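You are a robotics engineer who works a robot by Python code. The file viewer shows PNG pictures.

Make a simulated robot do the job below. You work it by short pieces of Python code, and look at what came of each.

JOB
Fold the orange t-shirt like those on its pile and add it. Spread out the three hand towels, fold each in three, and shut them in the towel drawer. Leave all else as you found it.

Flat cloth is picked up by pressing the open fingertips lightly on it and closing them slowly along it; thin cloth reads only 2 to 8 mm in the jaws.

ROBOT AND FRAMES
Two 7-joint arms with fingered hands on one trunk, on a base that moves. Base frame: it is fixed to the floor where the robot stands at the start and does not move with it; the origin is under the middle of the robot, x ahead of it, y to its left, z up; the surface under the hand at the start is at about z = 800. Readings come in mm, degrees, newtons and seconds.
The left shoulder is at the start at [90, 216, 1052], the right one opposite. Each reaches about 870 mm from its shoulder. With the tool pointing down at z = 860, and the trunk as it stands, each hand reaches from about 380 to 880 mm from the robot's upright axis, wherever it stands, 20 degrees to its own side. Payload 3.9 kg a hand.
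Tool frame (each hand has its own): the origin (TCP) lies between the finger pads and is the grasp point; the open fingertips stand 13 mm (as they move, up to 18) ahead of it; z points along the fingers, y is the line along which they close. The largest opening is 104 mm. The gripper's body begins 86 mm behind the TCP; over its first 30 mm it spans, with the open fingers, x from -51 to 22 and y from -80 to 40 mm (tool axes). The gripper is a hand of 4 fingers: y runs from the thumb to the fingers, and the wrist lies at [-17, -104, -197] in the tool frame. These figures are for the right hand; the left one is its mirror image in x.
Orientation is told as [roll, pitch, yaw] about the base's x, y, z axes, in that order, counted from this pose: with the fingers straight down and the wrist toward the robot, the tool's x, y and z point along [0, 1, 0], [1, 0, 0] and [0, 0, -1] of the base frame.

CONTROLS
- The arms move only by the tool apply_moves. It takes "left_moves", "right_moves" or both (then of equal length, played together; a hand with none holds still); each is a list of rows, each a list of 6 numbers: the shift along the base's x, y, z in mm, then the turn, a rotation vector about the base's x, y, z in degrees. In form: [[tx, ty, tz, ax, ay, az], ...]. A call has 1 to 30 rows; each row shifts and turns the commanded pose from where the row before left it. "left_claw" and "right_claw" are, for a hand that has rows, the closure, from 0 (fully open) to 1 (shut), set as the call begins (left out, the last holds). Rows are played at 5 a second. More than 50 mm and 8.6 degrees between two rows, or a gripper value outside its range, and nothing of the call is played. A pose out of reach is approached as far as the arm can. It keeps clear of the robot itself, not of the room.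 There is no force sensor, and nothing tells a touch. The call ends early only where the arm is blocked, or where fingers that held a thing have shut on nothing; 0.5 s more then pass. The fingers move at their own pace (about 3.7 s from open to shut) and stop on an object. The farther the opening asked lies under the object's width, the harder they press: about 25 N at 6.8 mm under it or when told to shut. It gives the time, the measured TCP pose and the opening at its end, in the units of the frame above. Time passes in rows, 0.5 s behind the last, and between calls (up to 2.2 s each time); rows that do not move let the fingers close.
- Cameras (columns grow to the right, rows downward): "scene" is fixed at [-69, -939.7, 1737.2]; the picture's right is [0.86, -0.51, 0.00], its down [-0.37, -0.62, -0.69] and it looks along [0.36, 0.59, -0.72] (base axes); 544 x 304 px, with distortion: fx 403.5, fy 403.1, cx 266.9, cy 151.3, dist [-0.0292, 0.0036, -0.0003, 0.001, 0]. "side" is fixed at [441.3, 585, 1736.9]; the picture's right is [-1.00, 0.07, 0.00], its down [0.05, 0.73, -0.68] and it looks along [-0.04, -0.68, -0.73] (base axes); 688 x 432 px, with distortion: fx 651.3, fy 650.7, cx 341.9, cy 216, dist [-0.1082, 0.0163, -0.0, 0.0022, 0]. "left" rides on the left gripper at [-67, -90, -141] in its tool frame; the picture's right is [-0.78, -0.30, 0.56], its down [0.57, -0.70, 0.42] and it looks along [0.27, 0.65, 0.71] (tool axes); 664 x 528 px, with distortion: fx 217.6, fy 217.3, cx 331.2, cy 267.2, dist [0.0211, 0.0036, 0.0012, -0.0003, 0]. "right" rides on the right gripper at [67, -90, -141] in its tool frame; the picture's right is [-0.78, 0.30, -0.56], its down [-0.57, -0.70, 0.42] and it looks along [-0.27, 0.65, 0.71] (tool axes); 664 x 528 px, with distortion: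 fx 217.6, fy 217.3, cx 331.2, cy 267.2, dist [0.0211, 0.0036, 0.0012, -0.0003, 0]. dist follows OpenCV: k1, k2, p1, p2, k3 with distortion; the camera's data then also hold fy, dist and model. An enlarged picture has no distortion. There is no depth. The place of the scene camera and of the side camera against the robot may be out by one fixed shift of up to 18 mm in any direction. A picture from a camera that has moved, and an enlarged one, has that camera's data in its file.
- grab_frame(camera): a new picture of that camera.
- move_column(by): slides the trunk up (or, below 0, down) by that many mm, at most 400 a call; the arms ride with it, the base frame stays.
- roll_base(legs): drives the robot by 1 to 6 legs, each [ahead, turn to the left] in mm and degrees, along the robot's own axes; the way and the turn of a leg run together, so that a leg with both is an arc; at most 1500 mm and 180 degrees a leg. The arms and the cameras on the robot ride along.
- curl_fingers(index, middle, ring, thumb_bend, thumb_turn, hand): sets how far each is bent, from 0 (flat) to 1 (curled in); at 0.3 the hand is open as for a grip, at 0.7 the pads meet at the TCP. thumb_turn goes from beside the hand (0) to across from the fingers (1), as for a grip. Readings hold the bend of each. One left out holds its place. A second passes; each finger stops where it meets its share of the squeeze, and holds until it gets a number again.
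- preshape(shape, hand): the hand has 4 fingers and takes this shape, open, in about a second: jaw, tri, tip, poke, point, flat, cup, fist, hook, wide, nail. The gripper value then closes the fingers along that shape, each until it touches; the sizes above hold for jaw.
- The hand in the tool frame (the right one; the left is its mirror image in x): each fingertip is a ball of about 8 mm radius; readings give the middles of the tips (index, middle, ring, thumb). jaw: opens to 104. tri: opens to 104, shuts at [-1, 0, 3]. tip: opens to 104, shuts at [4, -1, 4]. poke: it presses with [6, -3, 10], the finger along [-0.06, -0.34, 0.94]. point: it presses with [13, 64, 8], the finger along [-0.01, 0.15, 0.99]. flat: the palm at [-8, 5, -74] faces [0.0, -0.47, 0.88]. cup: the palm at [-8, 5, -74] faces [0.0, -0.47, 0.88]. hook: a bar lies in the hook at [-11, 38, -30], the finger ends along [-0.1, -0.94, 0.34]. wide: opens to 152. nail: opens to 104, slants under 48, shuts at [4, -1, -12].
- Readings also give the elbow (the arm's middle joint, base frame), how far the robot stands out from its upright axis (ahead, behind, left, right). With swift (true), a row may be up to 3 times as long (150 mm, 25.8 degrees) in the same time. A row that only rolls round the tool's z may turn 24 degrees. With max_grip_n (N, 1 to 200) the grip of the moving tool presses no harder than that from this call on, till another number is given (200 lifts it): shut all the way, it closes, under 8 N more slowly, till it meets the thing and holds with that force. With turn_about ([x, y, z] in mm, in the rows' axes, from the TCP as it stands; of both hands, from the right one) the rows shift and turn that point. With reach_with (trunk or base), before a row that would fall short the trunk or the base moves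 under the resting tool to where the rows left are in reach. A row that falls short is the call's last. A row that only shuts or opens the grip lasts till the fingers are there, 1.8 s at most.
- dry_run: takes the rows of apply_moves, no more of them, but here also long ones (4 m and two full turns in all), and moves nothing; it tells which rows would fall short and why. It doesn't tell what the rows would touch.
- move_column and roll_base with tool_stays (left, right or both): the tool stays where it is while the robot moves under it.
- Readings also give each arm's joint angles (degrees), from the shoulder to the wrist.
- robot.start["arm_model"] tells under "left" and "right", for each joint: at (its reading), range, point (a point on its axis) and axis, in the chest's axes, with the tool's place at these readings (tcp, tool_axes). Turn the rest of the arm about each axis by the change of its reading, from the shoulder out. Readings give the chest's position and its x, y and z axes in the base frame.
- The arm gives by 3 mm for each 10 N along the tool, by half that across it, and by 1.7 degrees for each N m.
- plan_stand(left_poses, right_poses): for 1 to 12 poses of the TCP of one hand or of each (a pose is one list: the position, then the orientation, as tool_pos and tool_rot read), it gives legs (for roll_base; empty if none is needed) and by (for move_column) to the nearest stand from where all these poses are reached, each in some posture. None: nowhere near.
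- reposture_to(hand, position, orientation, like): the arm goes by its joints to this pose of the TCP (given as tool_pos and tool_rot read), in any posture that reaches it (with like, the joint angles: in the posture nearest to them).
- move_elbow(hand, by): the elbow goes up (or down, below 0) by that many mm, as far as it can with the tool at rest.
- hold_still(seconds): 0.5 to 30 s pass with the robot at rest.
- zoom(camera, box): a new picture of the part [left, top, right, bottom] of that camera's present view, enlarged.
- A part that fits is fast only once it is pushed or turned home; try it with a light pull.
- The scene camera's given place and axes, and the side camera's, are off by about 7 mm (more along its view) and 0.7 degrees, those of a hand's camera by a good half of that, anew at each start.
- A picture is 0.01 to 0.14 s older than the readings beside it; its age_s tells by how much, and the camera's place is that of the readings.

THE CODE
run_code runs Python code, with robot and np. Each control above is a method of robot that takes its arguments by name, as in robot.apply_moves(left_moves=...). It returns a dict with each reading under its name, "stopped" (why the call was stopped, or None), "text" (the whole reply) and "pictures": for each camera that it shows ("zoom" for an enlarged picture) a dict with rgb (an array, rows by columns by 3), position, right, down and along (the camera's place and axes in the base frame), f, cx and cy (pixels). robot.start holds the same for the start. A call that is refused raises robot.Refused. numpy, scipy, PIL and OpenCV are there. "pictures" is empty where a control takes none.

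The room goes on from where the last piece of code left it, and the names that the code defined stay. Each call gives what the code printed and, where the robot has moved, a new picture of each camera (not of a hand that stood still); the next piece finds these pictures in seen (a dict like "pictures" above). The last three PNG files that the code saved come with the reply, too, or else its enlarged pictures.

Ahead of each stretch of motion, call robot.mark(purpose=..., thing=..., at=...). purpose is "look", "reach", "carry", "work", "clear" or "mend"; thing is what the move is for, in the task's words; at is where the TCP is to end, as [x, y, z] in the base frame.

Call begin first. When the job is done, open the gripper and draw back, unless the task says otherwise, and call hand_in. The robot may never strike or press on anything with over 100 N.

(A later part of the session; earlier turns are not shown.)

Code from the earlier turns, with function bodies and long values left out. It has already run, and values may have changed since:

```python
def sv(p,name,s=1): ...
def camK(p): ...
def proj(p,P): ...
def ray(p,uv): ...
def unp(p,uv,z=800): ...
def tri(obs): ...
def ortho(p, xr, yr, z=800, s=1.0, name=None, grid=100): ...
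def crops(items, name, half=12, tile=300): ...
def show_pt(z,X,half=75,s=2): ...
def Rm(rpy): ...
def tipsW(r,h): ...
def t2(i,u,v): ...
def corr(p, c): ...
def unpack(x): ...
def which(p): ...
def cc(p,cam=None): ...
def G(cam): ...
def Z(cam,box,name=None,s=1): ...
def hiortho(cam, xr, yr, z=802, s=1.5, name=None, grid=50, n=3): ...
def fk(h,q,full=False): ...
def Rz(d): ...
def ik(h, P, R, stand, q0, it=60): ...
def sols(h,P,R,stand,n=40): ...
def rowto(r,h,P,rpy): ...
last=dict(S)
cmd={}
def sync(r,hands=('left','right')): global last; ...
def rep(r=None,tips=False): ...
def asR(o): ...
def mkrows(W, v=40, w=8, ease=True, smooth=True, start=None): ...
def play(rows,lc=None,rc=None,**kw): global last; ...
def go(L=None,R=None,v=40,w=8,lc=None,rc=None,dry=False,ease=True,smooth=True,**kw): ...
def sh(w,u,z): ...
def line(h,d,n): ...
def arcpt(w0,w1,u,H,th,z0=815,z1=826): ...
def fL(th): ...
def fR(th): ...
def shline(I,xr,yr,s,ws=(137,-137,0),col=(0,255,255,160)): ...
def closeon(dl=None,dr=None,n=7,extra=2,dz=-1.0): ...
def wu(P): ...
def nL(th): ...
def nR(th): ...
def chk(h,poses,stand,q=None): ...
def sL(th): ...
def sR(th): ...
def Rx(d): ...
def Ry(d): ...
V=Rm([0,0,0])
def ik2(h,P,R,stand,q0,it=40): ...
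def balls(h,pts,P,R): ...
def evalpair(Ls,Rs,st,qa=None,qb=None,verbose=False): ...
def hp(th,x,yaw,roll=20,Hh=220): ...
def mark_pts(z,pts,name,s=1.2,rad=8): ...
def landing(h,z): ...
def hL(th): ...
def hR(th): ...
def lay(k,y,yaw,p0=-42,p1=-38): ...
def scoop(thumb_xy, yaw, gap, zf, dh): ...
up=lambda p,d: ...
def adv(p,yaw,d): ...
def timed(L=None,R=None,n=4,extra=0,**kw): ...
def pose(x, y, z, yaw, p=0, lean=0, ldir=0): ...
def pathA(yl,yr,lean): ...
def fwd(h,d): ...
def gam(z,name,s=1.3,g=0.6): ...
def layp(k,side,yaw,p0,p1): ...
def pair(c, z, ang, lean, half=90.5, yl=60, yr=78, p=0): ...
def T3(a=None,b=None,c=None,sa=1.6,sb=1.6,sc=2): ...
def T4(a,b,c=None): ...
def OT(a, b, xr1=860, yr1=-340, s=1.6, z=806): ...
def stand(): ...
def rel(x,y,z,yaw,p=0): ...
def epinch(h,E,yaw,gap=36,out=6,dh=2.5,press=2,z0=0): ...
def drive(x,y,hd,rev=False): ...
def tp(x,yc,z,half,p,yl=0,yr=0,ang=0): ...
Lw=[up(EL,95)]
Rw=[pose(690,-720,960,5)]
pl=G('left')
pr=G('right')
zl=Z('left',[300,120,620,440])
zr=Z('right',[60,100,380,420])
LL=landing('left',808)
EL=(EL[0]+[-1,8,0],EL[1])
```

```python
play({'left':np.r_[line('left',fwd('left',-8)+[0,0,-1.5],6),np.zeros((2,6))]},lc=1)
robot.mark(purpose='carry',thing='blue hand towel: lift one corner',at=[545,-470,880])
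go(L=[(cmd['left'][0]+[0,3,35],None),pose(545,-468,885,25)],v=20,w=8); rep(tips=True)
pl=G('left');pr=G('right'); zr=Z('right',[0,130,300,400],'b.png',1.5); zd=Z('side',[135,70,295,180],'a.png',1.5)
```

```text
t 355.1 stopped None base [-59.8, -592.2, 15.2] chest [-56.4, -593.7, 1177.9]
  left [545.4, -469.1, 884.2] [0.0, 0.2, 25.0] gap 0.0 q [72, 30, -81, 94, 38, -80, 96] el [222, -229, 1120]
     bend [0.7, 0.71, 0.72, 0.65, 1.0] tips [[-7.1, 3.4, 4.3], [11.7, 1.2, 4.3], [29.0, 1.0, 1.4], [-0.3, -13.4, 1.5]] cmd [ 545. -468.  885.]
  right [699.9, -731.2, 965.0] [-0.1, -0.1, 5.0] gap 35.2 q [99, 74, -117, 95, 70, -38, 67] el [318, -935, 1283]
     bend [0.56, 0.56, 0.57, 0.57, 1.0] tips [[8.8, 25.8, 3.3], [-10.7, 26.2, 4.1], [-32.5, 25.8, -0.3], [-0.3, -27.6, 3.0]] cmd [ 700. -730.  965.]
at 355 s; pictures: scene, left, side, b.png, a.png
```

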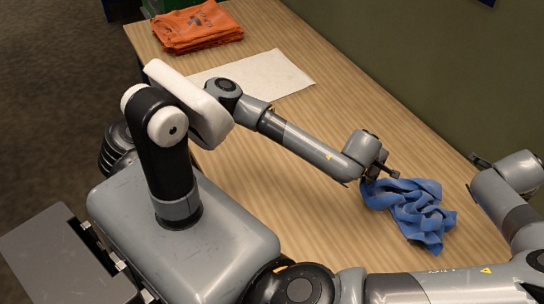

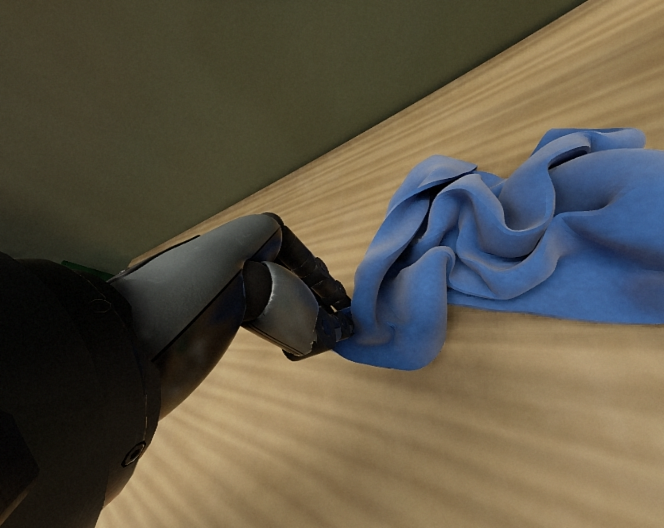

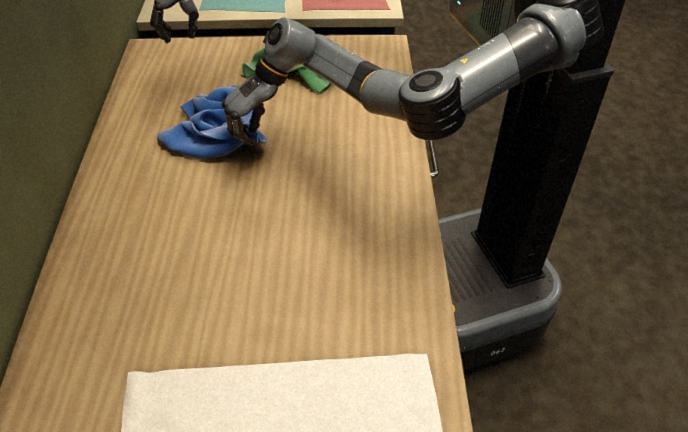

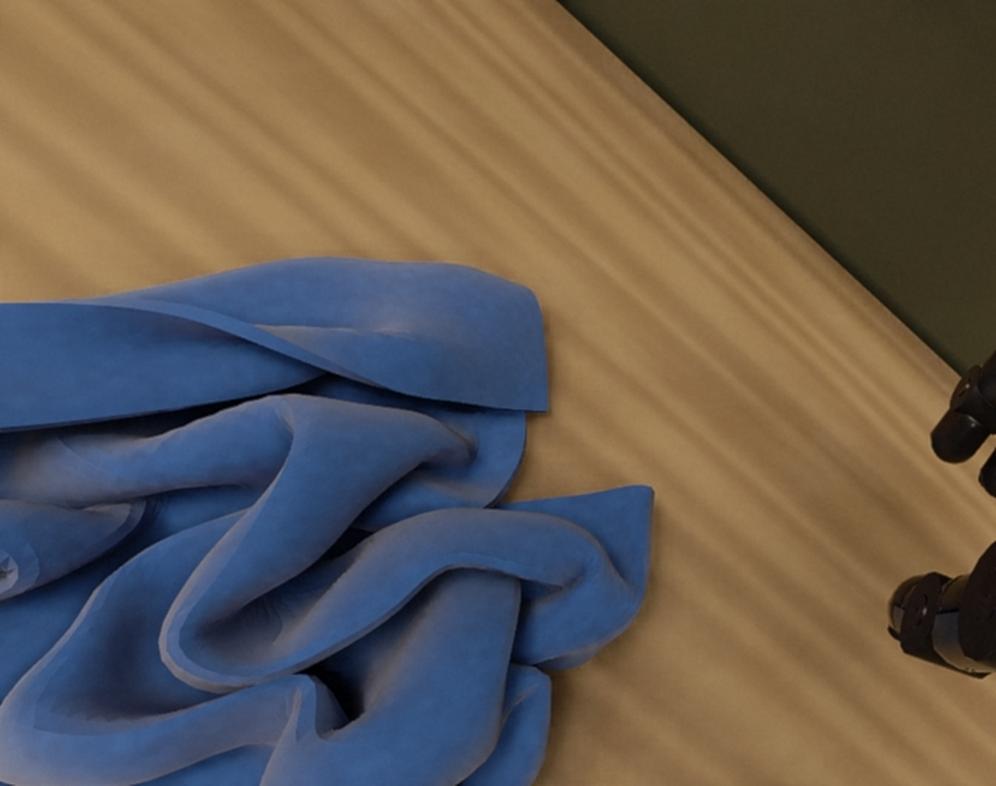

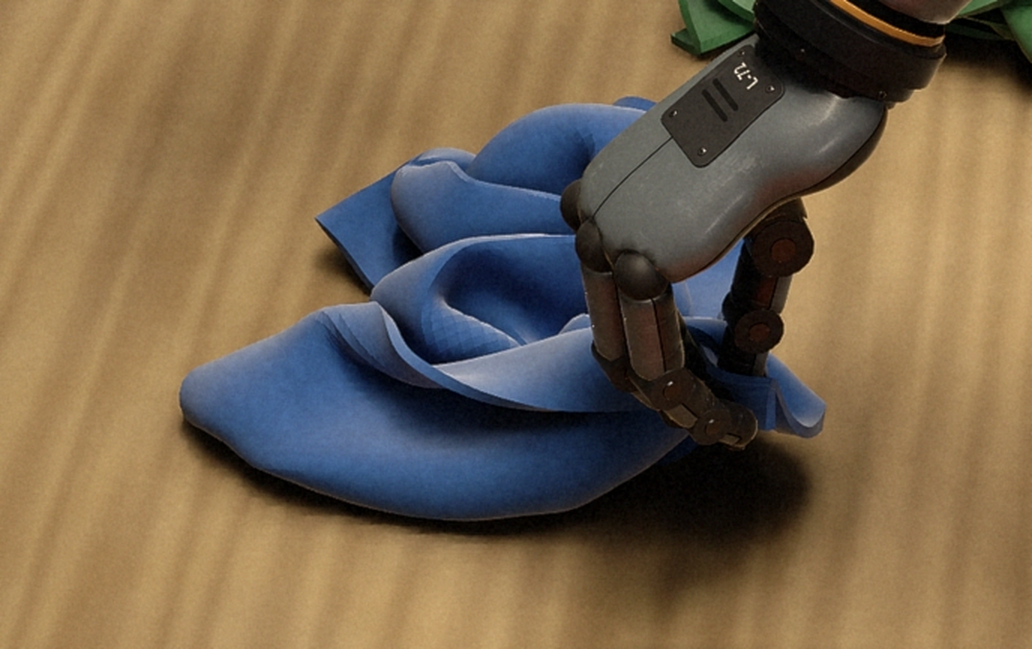

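```python
zs=Z('scene',[385,165,465,225],'a.png',2)
def TT(*obs): return tri([(p,np.array(uv)/s) for p,uv,s in obs])
print('B2',TT((zr,(548,411),1.5),(zd,(378,303),1.5)), TT((zr,(548,411),1.5),(pl,(476,167),1)))
print('Bx',TT((zr,(537,292),1.5),(zd,(182,392),1.5)))
print('crease',TT((zr,(255,325),1.5),(zd,(430,385),1.5)))
ortho(zr,(620,780),(-660,-480),835,5,'b.png',20)
```

```text
B2 (array([ 697.3, -605.2,  824.7]), [15.3, 15.3]) (array([ 724.2, -597.6,  799.7]), [1.5, 1.5])
Bx (array([ 755.7, -560.6,  815.6]), [1.7, 1.7])
crease (array([ 664.7, -531.2,  839.4]), [10.3, 10.3])
at 355 s; pictures: a.png, b.png
```

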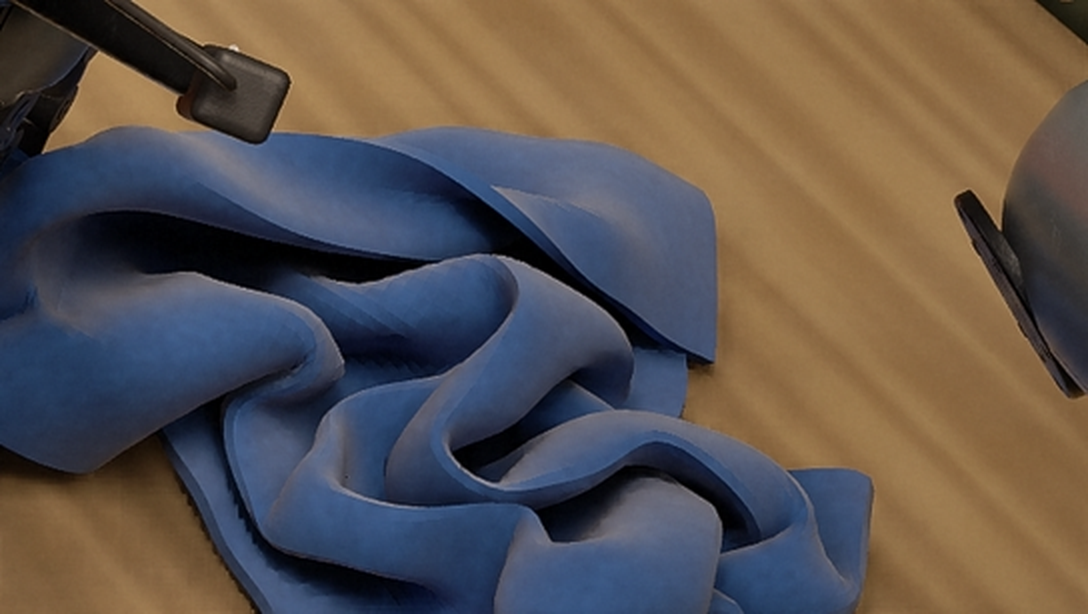

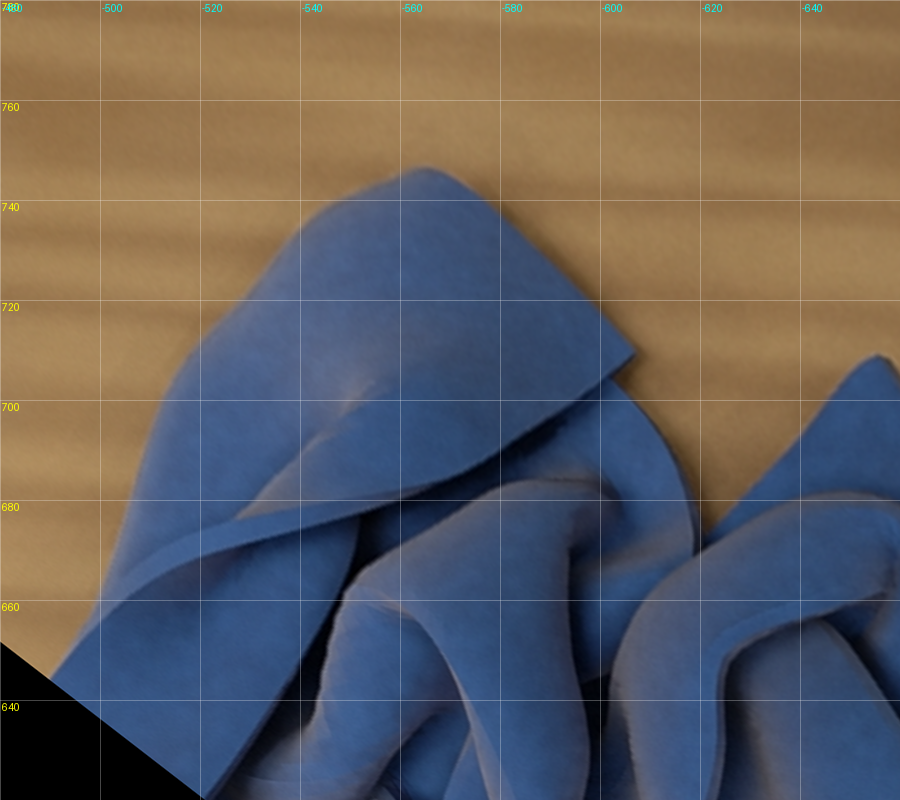

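```python
print('B2',TT((zr,(548,411),1.5),(zs,(713,362),2),(pl,(476,167),1)))
print('crease',TT((zr,(255,325),1.5),(zs,(492,187),2)))
# edge points: intersect right-camera rays with the edge seen by the left camera
edgeL=np.array([(476,167),(468,171),(458,175),(447,179),(436,184),(425,189),(412,197)],float)
from scipy.interpolate import interp1d
eL=interp1d(np.arange(len(edgeL)),edgeL,axis=0)(np.linspace(0,len(edgeL)-1,80))
edgeS=np.array([(713,362),(660,335),(610,298),(560,255),(510,210),(460,178)],float)/2
eS=interp1d(np.arange(len(edgeS)),edgeS,axis=0)(np.linspace(0,len(edgeS)-1,80))
for uv in [(500,407),(450,401),(400,392),(340,372),(280,345)]:
    b=min((tri([(zr,np.array(uv)/1.5),(zd,np.array(e)/1.5)]) for e in [(380,310),(385,335),(400,355),(420,372),(450,388)]),key=lambda t:t[1][0])
    a=min((tri([(zr,np.array(uv)/1.5),(pl,e)]) for e in eL),key=lambda t:t[1][0])
    print(uv,a,b)
Z('left',[390,140,500,220],'a.png',1.4)
```

```text
B2 (array([ 724.1, -597.6,  799.9]), [1.5, 0.2, 1.4])
crease (array([ 669.9, -542.5,  857.9]), [2.4, 2.4])
(500, 407) (array([ 706.2, -590.6,  818.2]), [0.1, 0.1]) (array([ 691.1, -593.8,  828. ]), [11.2, 11.2])
(450, 401) (array([ 693.4, -581.5,  830.3]), [0.1, 0.1]) (array([ 684.9, -583.3,  834.4]), [6.9, 6.9])
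(400, 392) (array([ 683.2, -572.7,  840.4]), [0.0, 0.0]) (array([ 679.5, -573.3,  841. ]), [3.4, 3.4])
(340, 372) (array([ 675.7, -560. ,  847.7]), [0.1, 0.1]) (array([ 674.4, -560.9,  849.9]), [0.7, 0.7])
(280, 345) (array([ 672. , -544.2,  849.4]), [0.0, 0.0]) (array([ 671. , -544.9,  850.6]), [0.6, 0.6])
at 355 s; pictures: a.png
```

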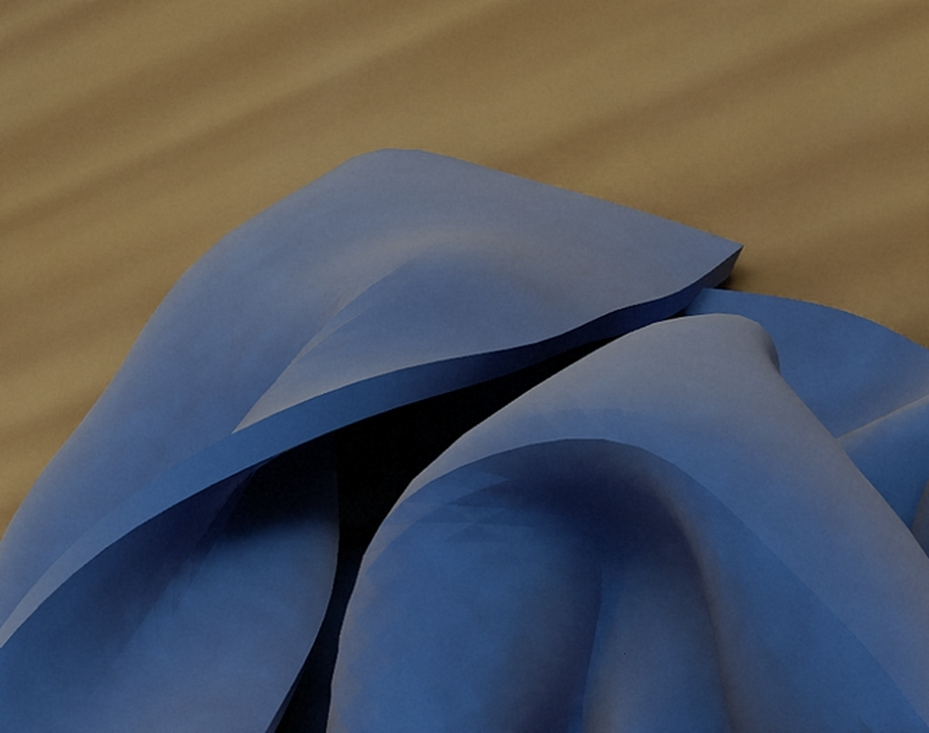

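```python
PR=scoop((711,-611),76,36,826,-11); ER2=scoop(adv((711,-611),76,3),76,4,812,1)
print(PR[0],ER2[0],evalpair([cmd['left']]*2,[up(PR,60),PR],stand(),last['left_joint angles'],last['right_joint angles'],True)[:2])
Rw=[up(PR,75),up(PR,25),PR]
_=go(R=Rw,v=25,w=8,dry=True)
robot.mark(purpose='reach',thing='blue hand towel: second corner',at=PR[0].round().tolist())
go(R=Rw[:2],v=25,w=8); rep(tips=True)
zr=Z('right',[200,200,420,420]); zs=Z('scene',[385,165,465,225]); LR=tipsW(last,'right')-[0,0,25]; print(LR.round())
mark_pts(zr,LR,'a.png',1.4); mark_pts(zs,LR,'b.png',1.8)
```

```text
L [ 545 -468  885] [ 65  27 -73  92  32 -84  90] e0 elz1084 | R [ 717 -587  884] [ 63  37 -43  42 107 -60 -63] e0 elz1109 | m17 clr120
 L [ 545 -468  885] [ 65  27 -73  92  32 -84  90] e0 elz1083 | R [ 717 -587  824] [ 66  24 -29  17  96 -63 -78] e4 elz1108 | m-8 clr103
[ 716.94 -587.16  823.98] [ 714.14 -598.42  816.1 ] (np.float64(-7.693840926922274), np.float64(103.11120270354331))
14 rows: every row is in reach
right fingertips at the last pose, as now bent (base frame): [[714.0, -560.0, 826.0], [733.0, -565.0, 826.0], [754.0, -571.0, 830.0], [710.0, -612.0, 814.0]]
t 358.2 stopped None base [-59.8, -592.2, 15.2] chest [-56.3, -593.4, 1177.7]
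  left [545.5, -468.7, 884.1] [0.0, 0.2, 25.0] gap 0.0 q [72, 30, -81, 94, 38, -80, 96] el [222, -229, 1119]
     bend [0.7, 0.71, 0.72, 0.65, 1.0] tips [[-7.1, 3.4, 4.3], [11.7, 1.2, 4.3], [29.0, 1.0, 1.4], [-0.3, -13.4, 1.5]] cmd [ 545. -468.  885.]
  right [716.8, -588.5, 848.8] [0.0, -13.4, 75.9] gap 35.2 q [68, 37, -61, 35, 126, -55, -71] el [369, -805, 1121]
     bend [0.56, 0.56, 0.57, 0.57, 1.0] tips [[8.8, 25.8, 3.3], [-10.7, 26.2, 4.1], [-32.5, 25.8, -0.3], [-0.3, -27.6, 3.0]] cmd [ 716.9 -587.2  849. ]
[[ 715. -561.  827.]
 [ 734. -565.  826.]
 [ 754. -572.  830.]
 [ 711. -614.  814.]]
at 358 s; pictures: scene, right, side, a.png, b.png
```

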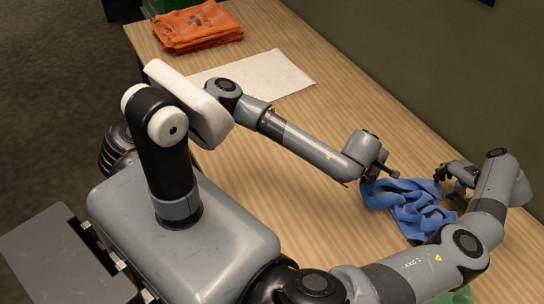

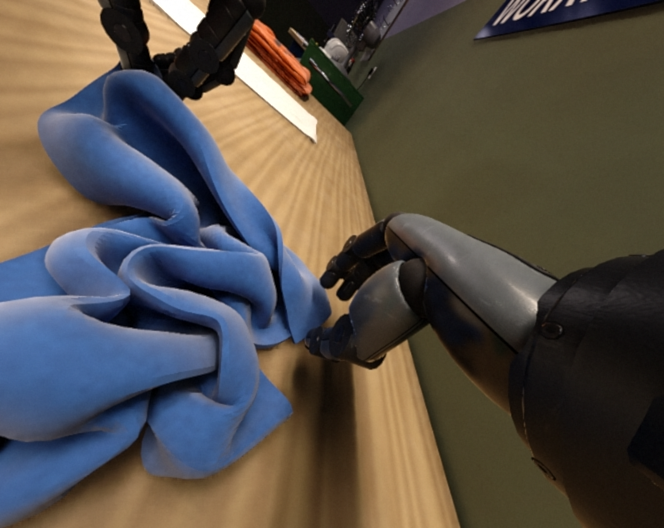

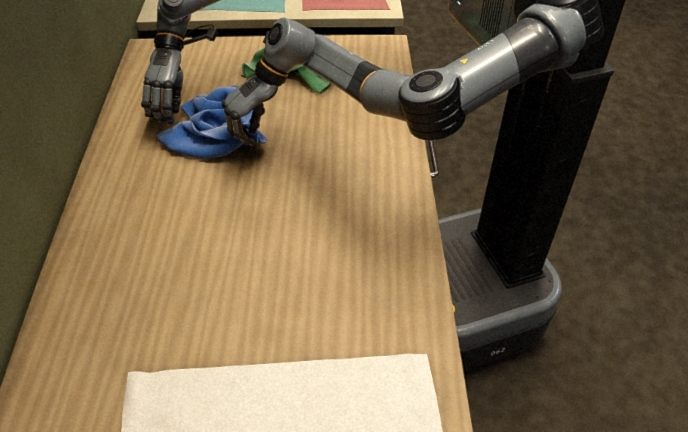

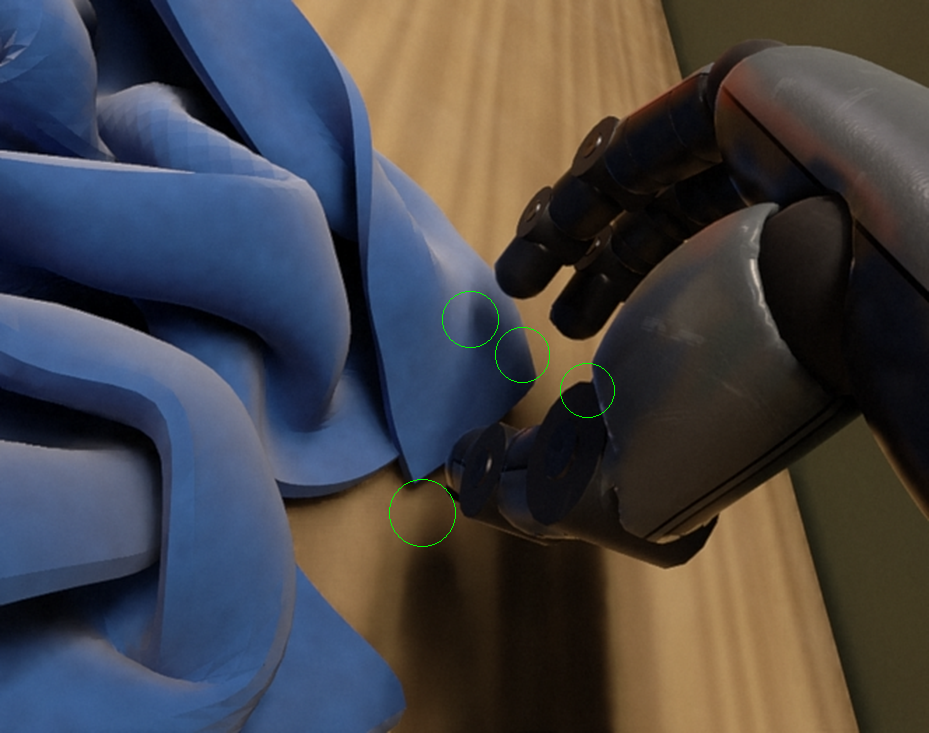

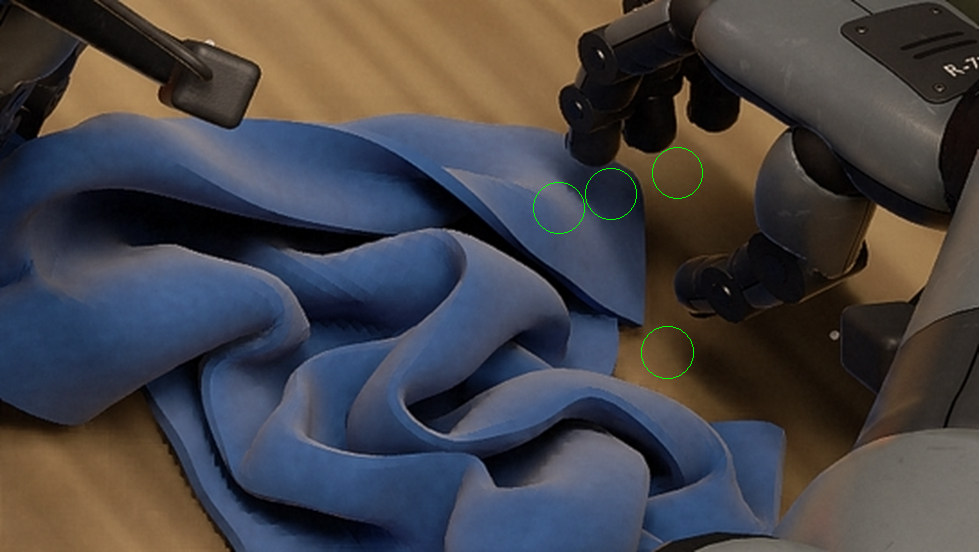

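```python
cl=cmd['left']
r=robot.roll_base(legs=[[70,0]],tool_stays='both'); sync(r)
PR=scoop((705,-605),74,36,824,-9); ER2=scoop(adv((705,-605),74,3),74,4,813,1)
go(R=[PR],v=14); rep(tips=True); print(tipsW(last,'right').round(1))
Z('right',[200,200,420,420],'a.png',1.3); Z('scene',[385,165,465,225],'b.png',1.8)
```

```text
t 361.2 stopped None base [11.3, -578.2, 15.2] chest [9.9, -575.5, 1177.6]
  left [543.6, -469.2, 884.8] [0.0, 0.2, 25.0] gap 0.0 q [69, 34, -82, 109, 35, -88, 103] el [275, -191, 1113]
     bend [0.7, 0.71, 0.72, 0.65, 1.0] tips [[-7.1, 3.4, 4.3], [11.7, 1.2, 4.3], [29.0, 1.0, 1.4], [-0.3, -13.4, 1.5]] cmd [ 543.2 -469.5  885.1]
  right [711.9, -580.7, 822.8] [-0.1, -11.6, 74.0] gap 35.2 q [62, 57, -74, 74, 125, -35, -55] el [411, -887, 1134]
     bend [0.56, 0.56, 0.57, 0.57, 1.0] tips [[8.8, 25.8, 3.3], [-10.7, 26.2, 4.1], [-32.5, 25.8, -0.3], [-0.3, -27.6, 3.0]] cmd [ 711.9 -581.1  823. ]
[[ 710.6 -553.3  824.7]
 [ 729.5 -558.2  824.1]
 [ 750.1 -565.4  828.3]
 [ 704.9 -606.2  814.3]]
at 361 s; pictures: scene, right, side, a.png, b.png
```

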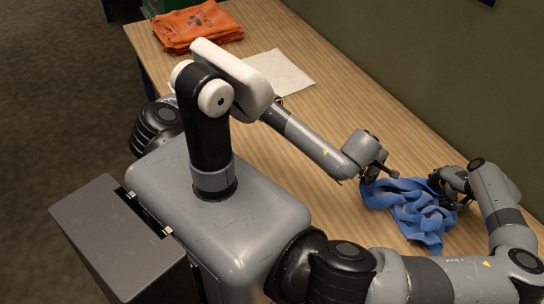

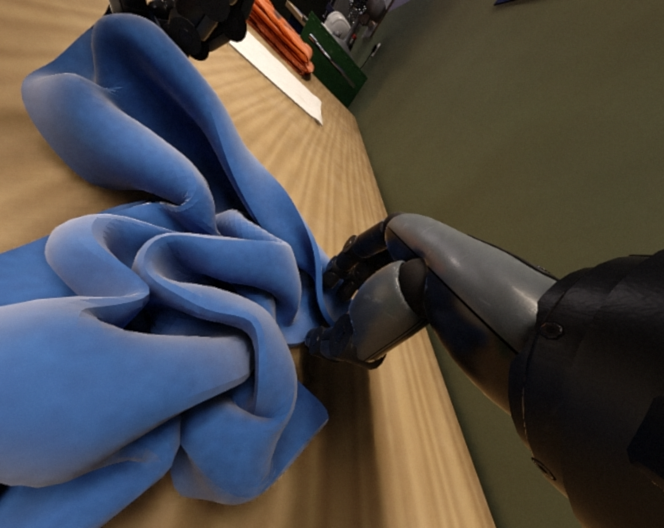

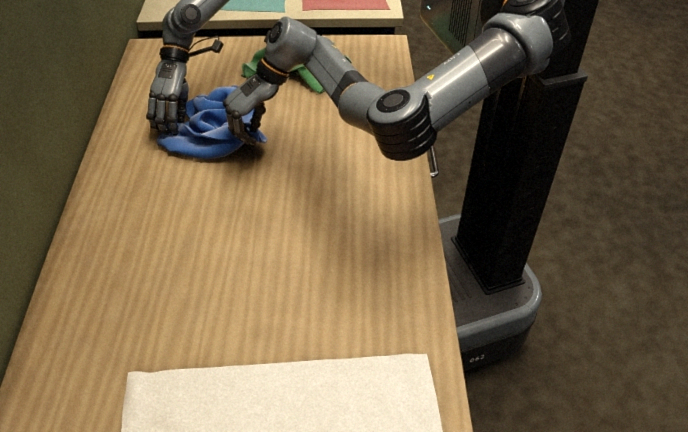

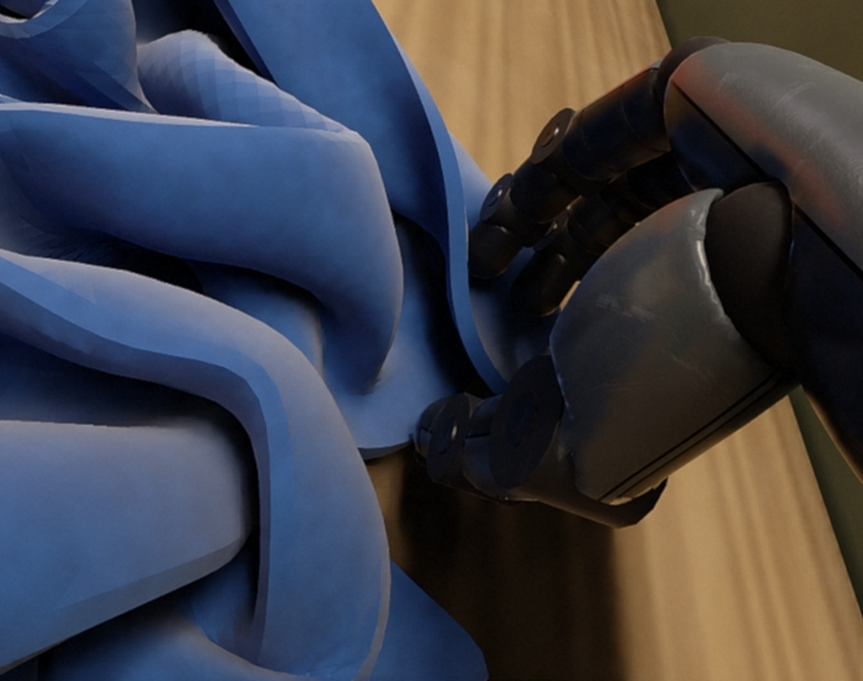

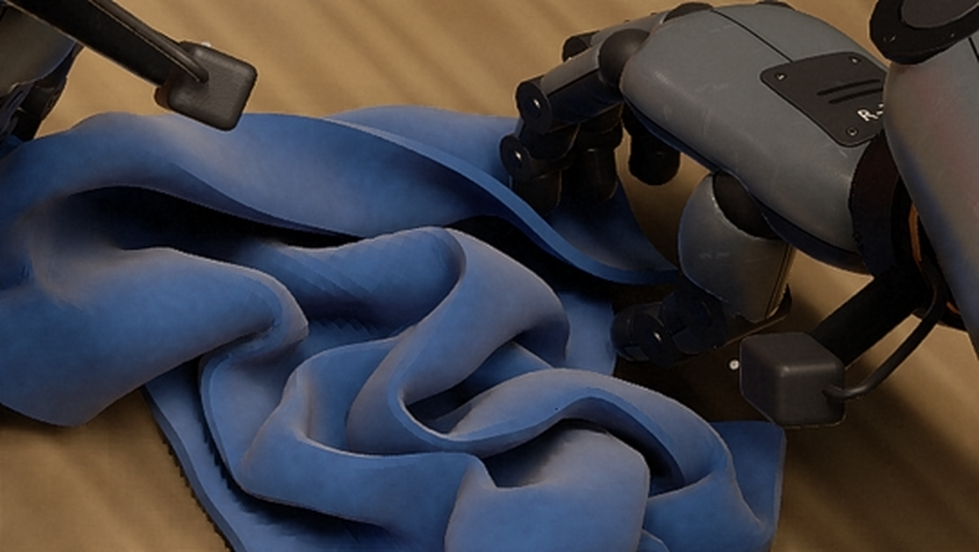

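```python
ER2=scoop(adv((705,-605),74,9),74,4,816,-1)
timed(None,ER2,6,2,rc=1)
robot.mark(purpose='carry',thing='blue hand towel: lift it to spread it',at=[620,-660,950])
go(R=[(cmd['right'][0]+[-10,-10,60],Rz(62)@V)],v=18); rep(tips=True)
Z('right',[200,200,420,420],'a.png',1.3); Z('scene',[375,150,475,230],'b.png',1.8)
```

```text
t 365.3 stopped None base [11.3, -578.2, 15.2] chest [9.6, -575.4, 1179.6]
  left [543.5, -469.3, 884.9] [0.0, 0.2, 25.0] gap 0.0 q [69, 34, -83, 109, 35, -88, 103] el [274, -191, 1114]
     bend [0.7, 0.71, 0.72, 0.65, 1.0] tips [[-7.1, 3.4, 4.3], [11.7, 1.2, 4.3], [29.0, 1.0, 1.4], [-0.3, -13.4, 1.5]] cmd [ 543.2 -469.5  885.1]
  right [699.6, -596.4, 877.2] [-0.2, -0.2, 62.1] gap 0.0 q [80, 65, -95, 90, 106, -30, -14] el [411, -897, 1215]
     bend [0.7, 0.7, 0.72, 0.69, 1.0] tips [[6.8, 4.3, 4.2], [-11.6, 4.2, 6.1], [-29.2, 0.4, -0.2], [0.1, -11.2, 2.6]] cmd [ 700.1 -597.1  879.1]
at 366 s; pictures: scene, right, side, a.png, b.png
```

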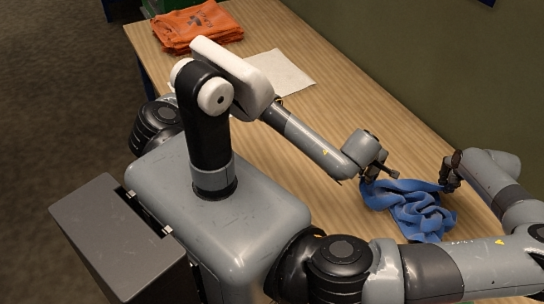

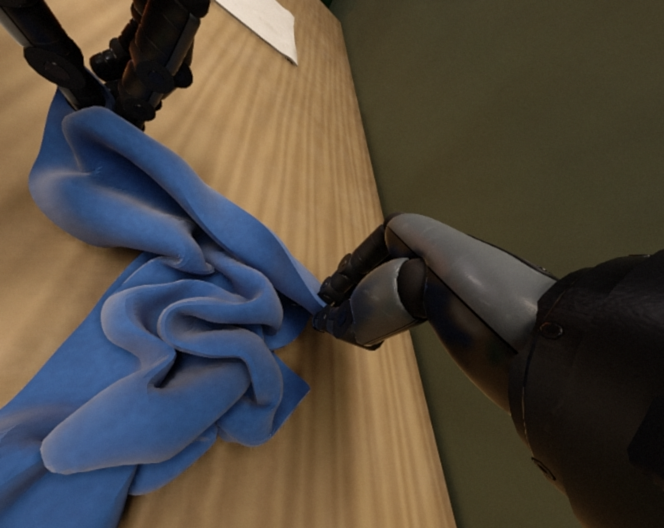

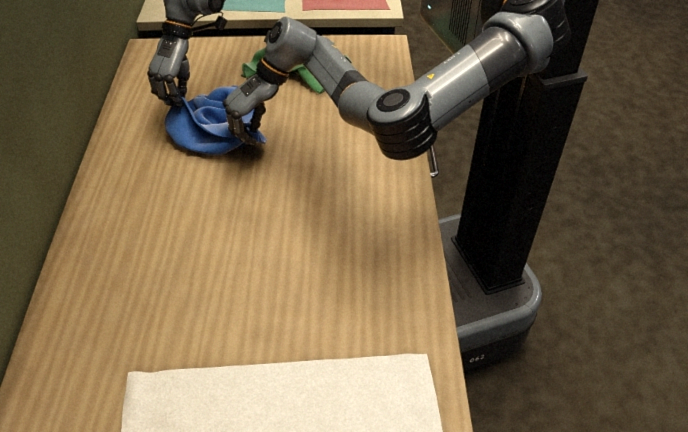

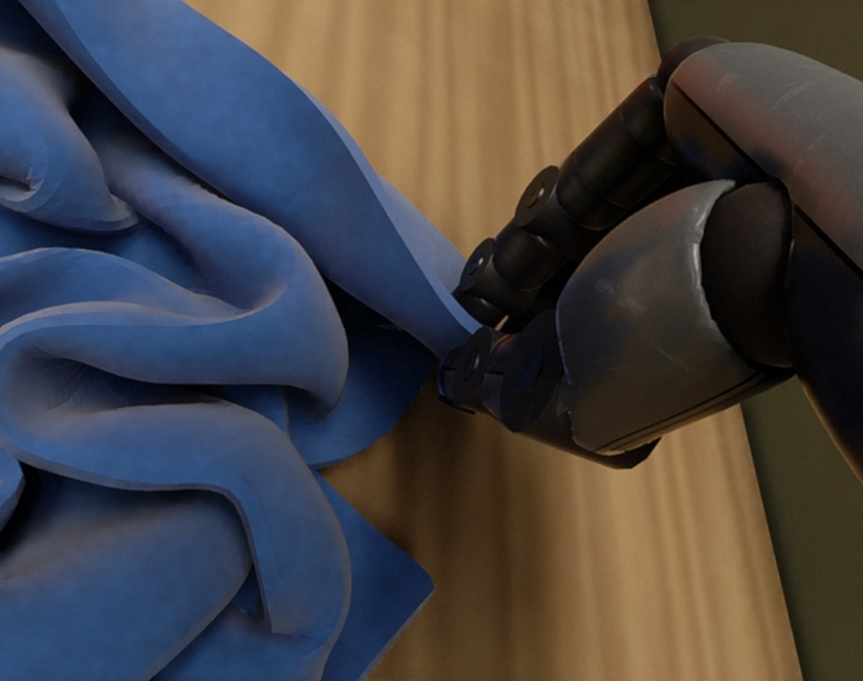

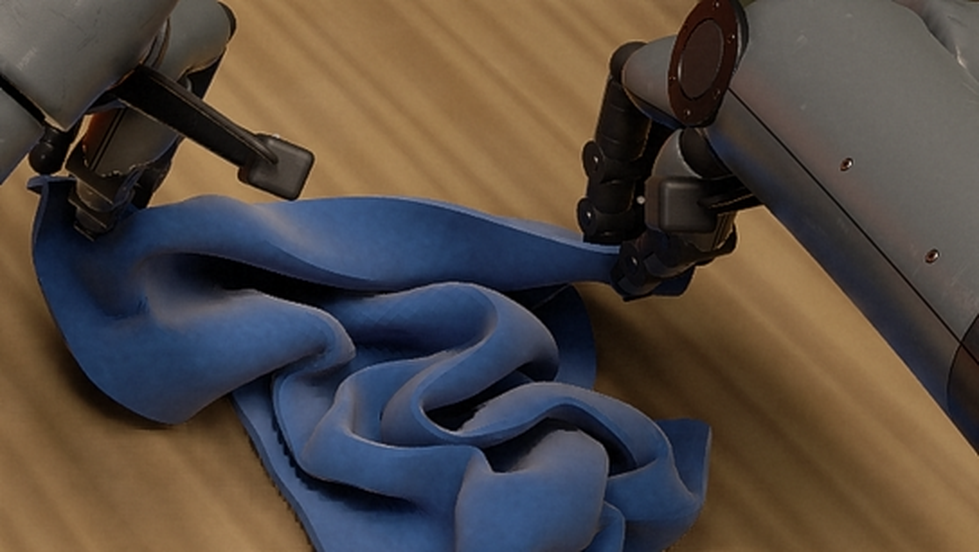

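```python
W=[tp(620,-525,1020,108,-8,-14,12,38),tp(605,-470,1190,112,-25,-10,10,22),tp(590,-425,1325,114,-38,-10,10,15)]
print(evalpair([w[0] for w in W],[w[1] for w in W],stand(),last['left_joint angles'],last['right_joint angles'],True)[:2])
_=go(L=[w[0] for w in W],R=[w[1] for w in W],v=32,w=6,dry=True)
go(L=[w[0] for w in W],R=[w[1] for w in W],v=32,w=6); rep()
sv(G('scene'),'a.png',2); sv(G('side'),'b.png',1.5)
```

```text
L [ 554 -440 1020] [ 79  43 -75 118  42 -96  98] e0 elz1181 | R [ 686 -610 1020] [ 54  75 -48 109  77 -49  13] e0 elz1173 | m19 clr66
 L [ 563 -366 1190] [ 78  59 -57 126  39 -89  75] e0 elz1218 | R [ 647 -574 1190] [ 61  79 -41 126  53 -61  52] e0 elz1210 | m18 clr63
 L [ 560 -315 1325] [ 79  69 -43 124  44 -78  60] e0 elz1245 | R [ 620 -535 1325] [ 78  70 -42 125  44 -78  60] e0 elz1243 | m19 clr67
(np.float64(17.626145105710037), np.float64(63.292433076411626))
16 rows: every row is in reach
left fingertips at the last pose, as now bent (base frame): [[566.0, -321.0, 1323.0], [563.0, -304.0, 1324.0], [558.0, -286.0, 1328.0], [551.0, -315.0, 1315.0]]
right fingertips at the last pose, as now bent (base frame): [[622.0, -526.0, 1323.0], [630.0, -542.0, 1323.0], [631.0, -561.0, 1327.0], [614.0, -538.0, 1315.0]]
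t 369.8 stopped None base [11.3, -578.2, 15.2] chest [10.2, -576.0, 1177.4]
  left [561.0, -314.9, 1325.3] [7.7, -37.5, 2.4] gap 0.0 q [86, 73, -51, 124, 46, -74, 64] el [158, -86, 1268]
  right [620.2, -534.9, 1324.0] [-7.9, -37.3, 27.7] gap 0.0 q [115, 85, -85, 127, 51, -60, 73] el [330, -946, 1339]
at 370 s; pictures: scene, right, left, side, a.png, b.png
```

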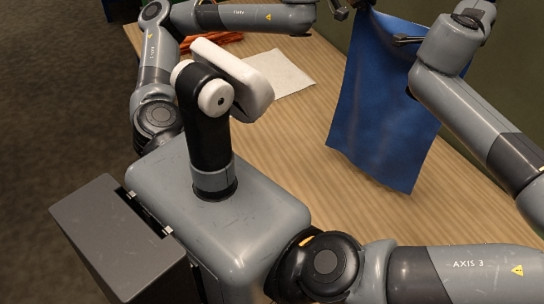

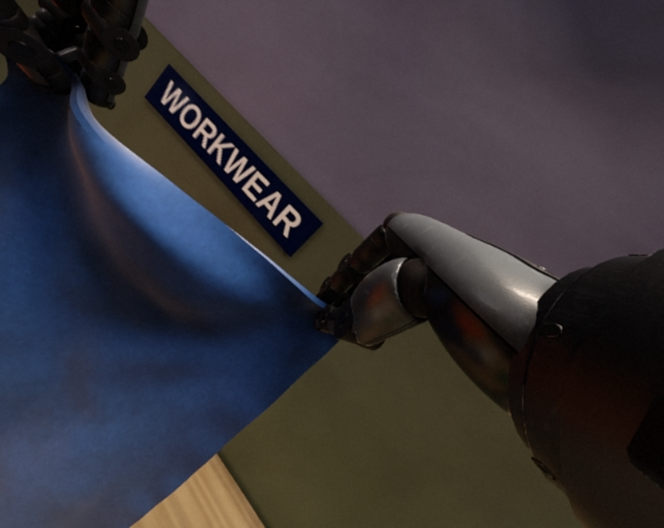

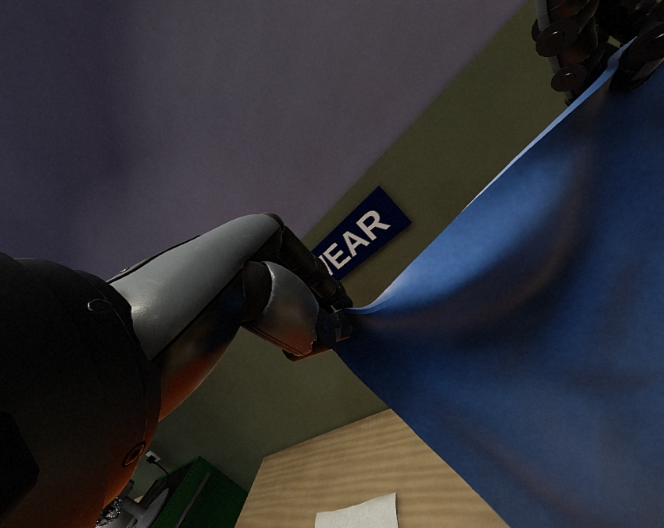

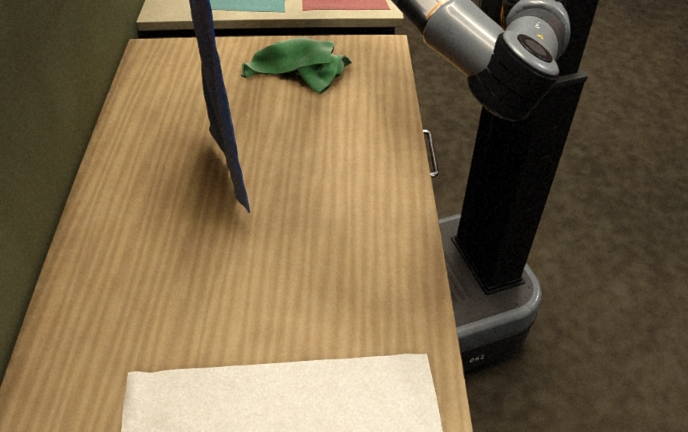

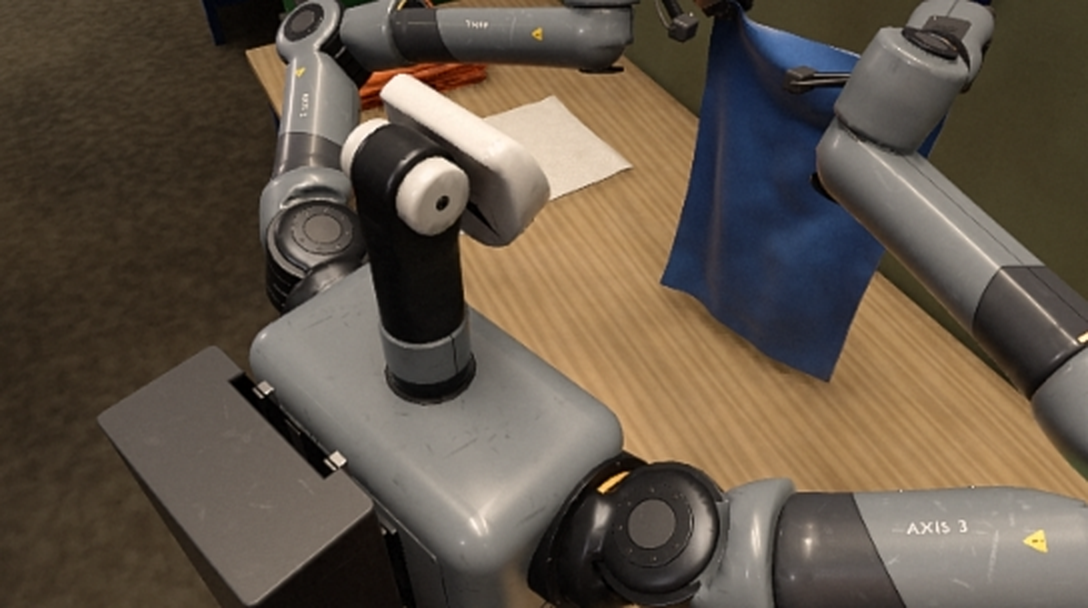

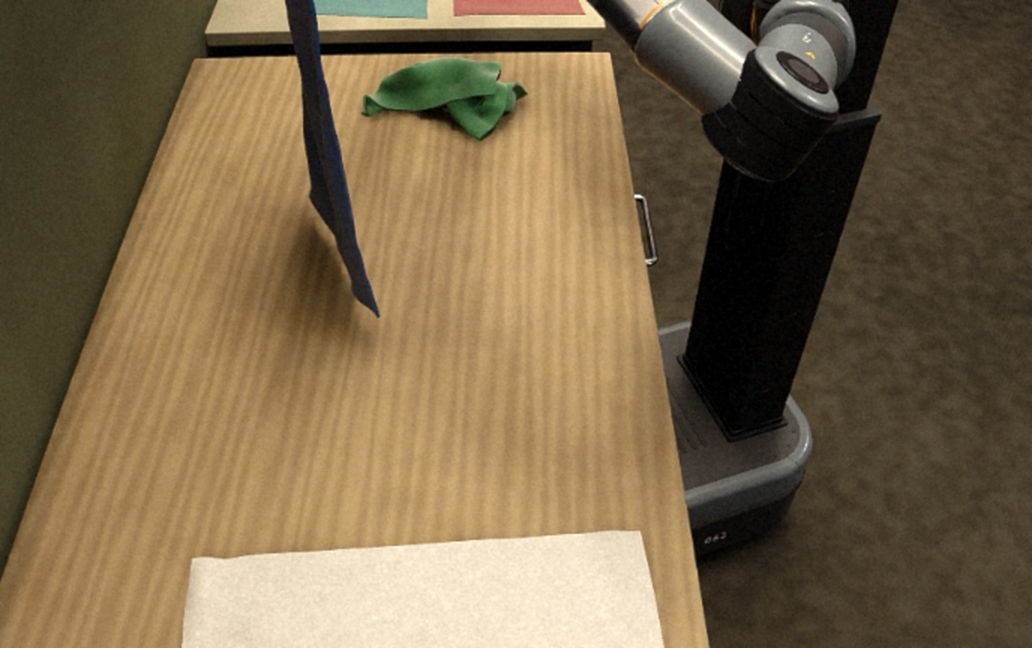

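```python
ps=G('scene'); pd=G('side'); print(tri([(ps,(327,146)),(pd,(249,211))]),tri([(ps,(410,194)),(pd,(209,131))]))
w=tp(590,-425,1375,116,-40,-10,10,15)
robot.mark(purpose='carry',thing='blue hand towel to a free part of the table',at=[120,-65,1375])
go(L=[w[0]],R=[w[1]],v=30)
drive(-485,-185,0,rev=True); rep()
```

```text
(array([ 540. , -284.1,  846.5]), [0.4, 0.4]) (array([ 635.6, -547.2,  833.4]), [0.4, 0.4])
[[0.0, -53.6], [-633.2, 0.0], [0.0, 38.4]] None
t 381.9 stopped None base [-483.0, -188.6, 0.3] chest [-484.9, -187.4, 1177.3]
  left [114.5, -74.0, 1375.4] [8.1, -39.3, -12.7] gap 0.0 q [92, 72, -50, 120, 50, -74, 60] el [-214, 239, 1287]
  right [115.7, -306.0, 1373.6] [-8.1, -39.2, 13.1] gap 0.0 q [118, 84, -82, 122, 56, -61, 68] el [-269, -620, 1348]
at 382 s; pictures: scene, right, left, side
```

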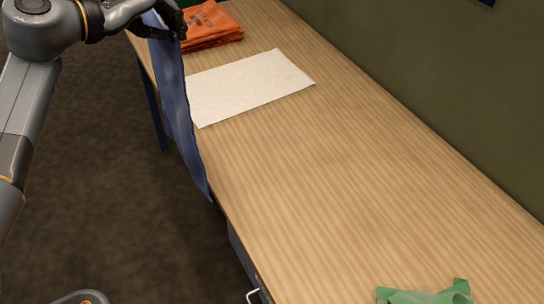

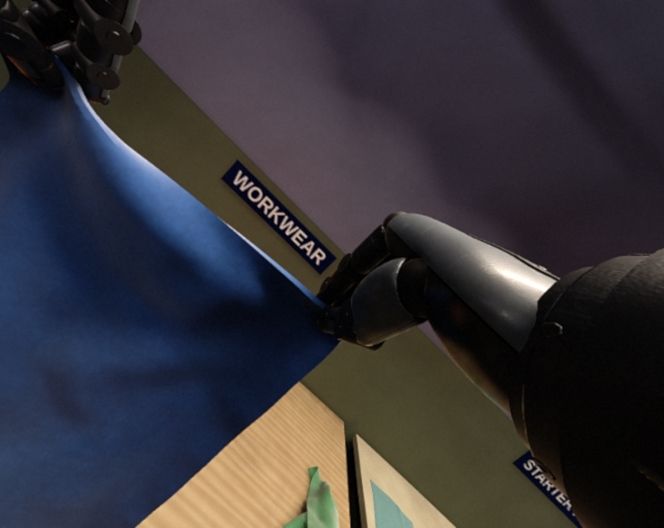

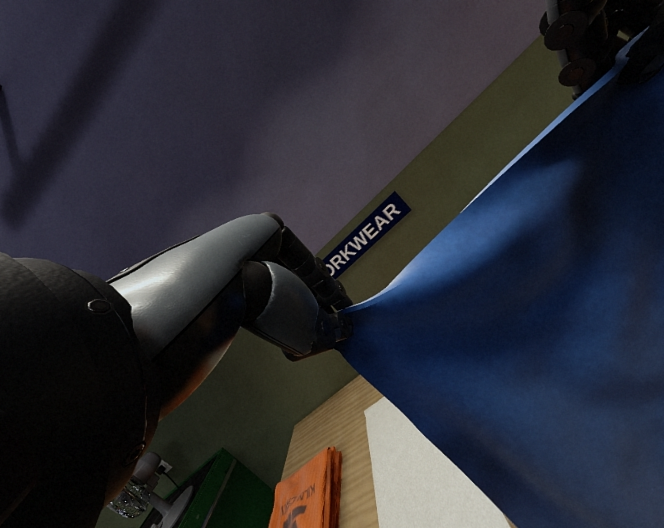

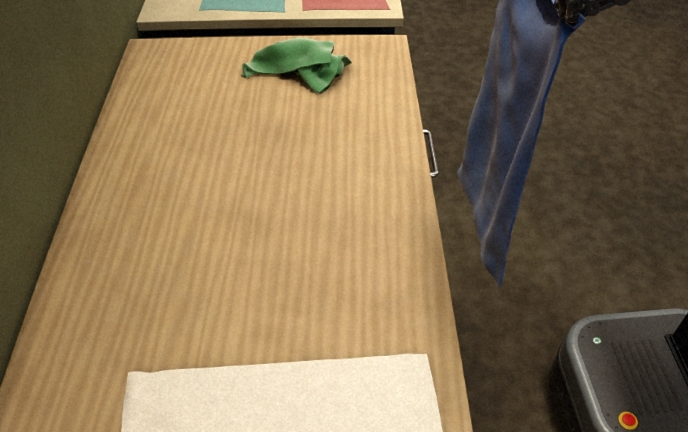

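```python
W=[tp(112,-182,1130,116,-22,-10,10),tp(118,-182,955,116,-8,-8,8)]
robot.mark(purpose='work',thing='blue hand towel: spread it out',at=[705,-66,820])
go(L=[w[0] for w in W],R=[w[1] for w in W],v=45,w=6)
r=robot.roll_base(legs=[[465,0]]); sync(r); rep()
sv(G('scene'),'a.png',2); sv(G('side'),'b.png',1.5)
```

```text
t 387.9 stopped None base [-16.7, -183.4, -0.0] chest [-16.4, -183.9, 1176.4]
  left [586.9, -64.5, 955.6] [1.0, -7.9, -8.2] gap 0.0 q [60, 66, -70, 121, 35, -63, 73] el [261, 255, 1152]
  right [585.7, -296.9, 955.9] [-1.3, -8.0, 8.0] gap 0.0 q [87, 70, -100, 122, 36, -52, 89] el [276, -607, 1242]
at 388 s; pictures: scene, right, left, side, a.png, b.png
```

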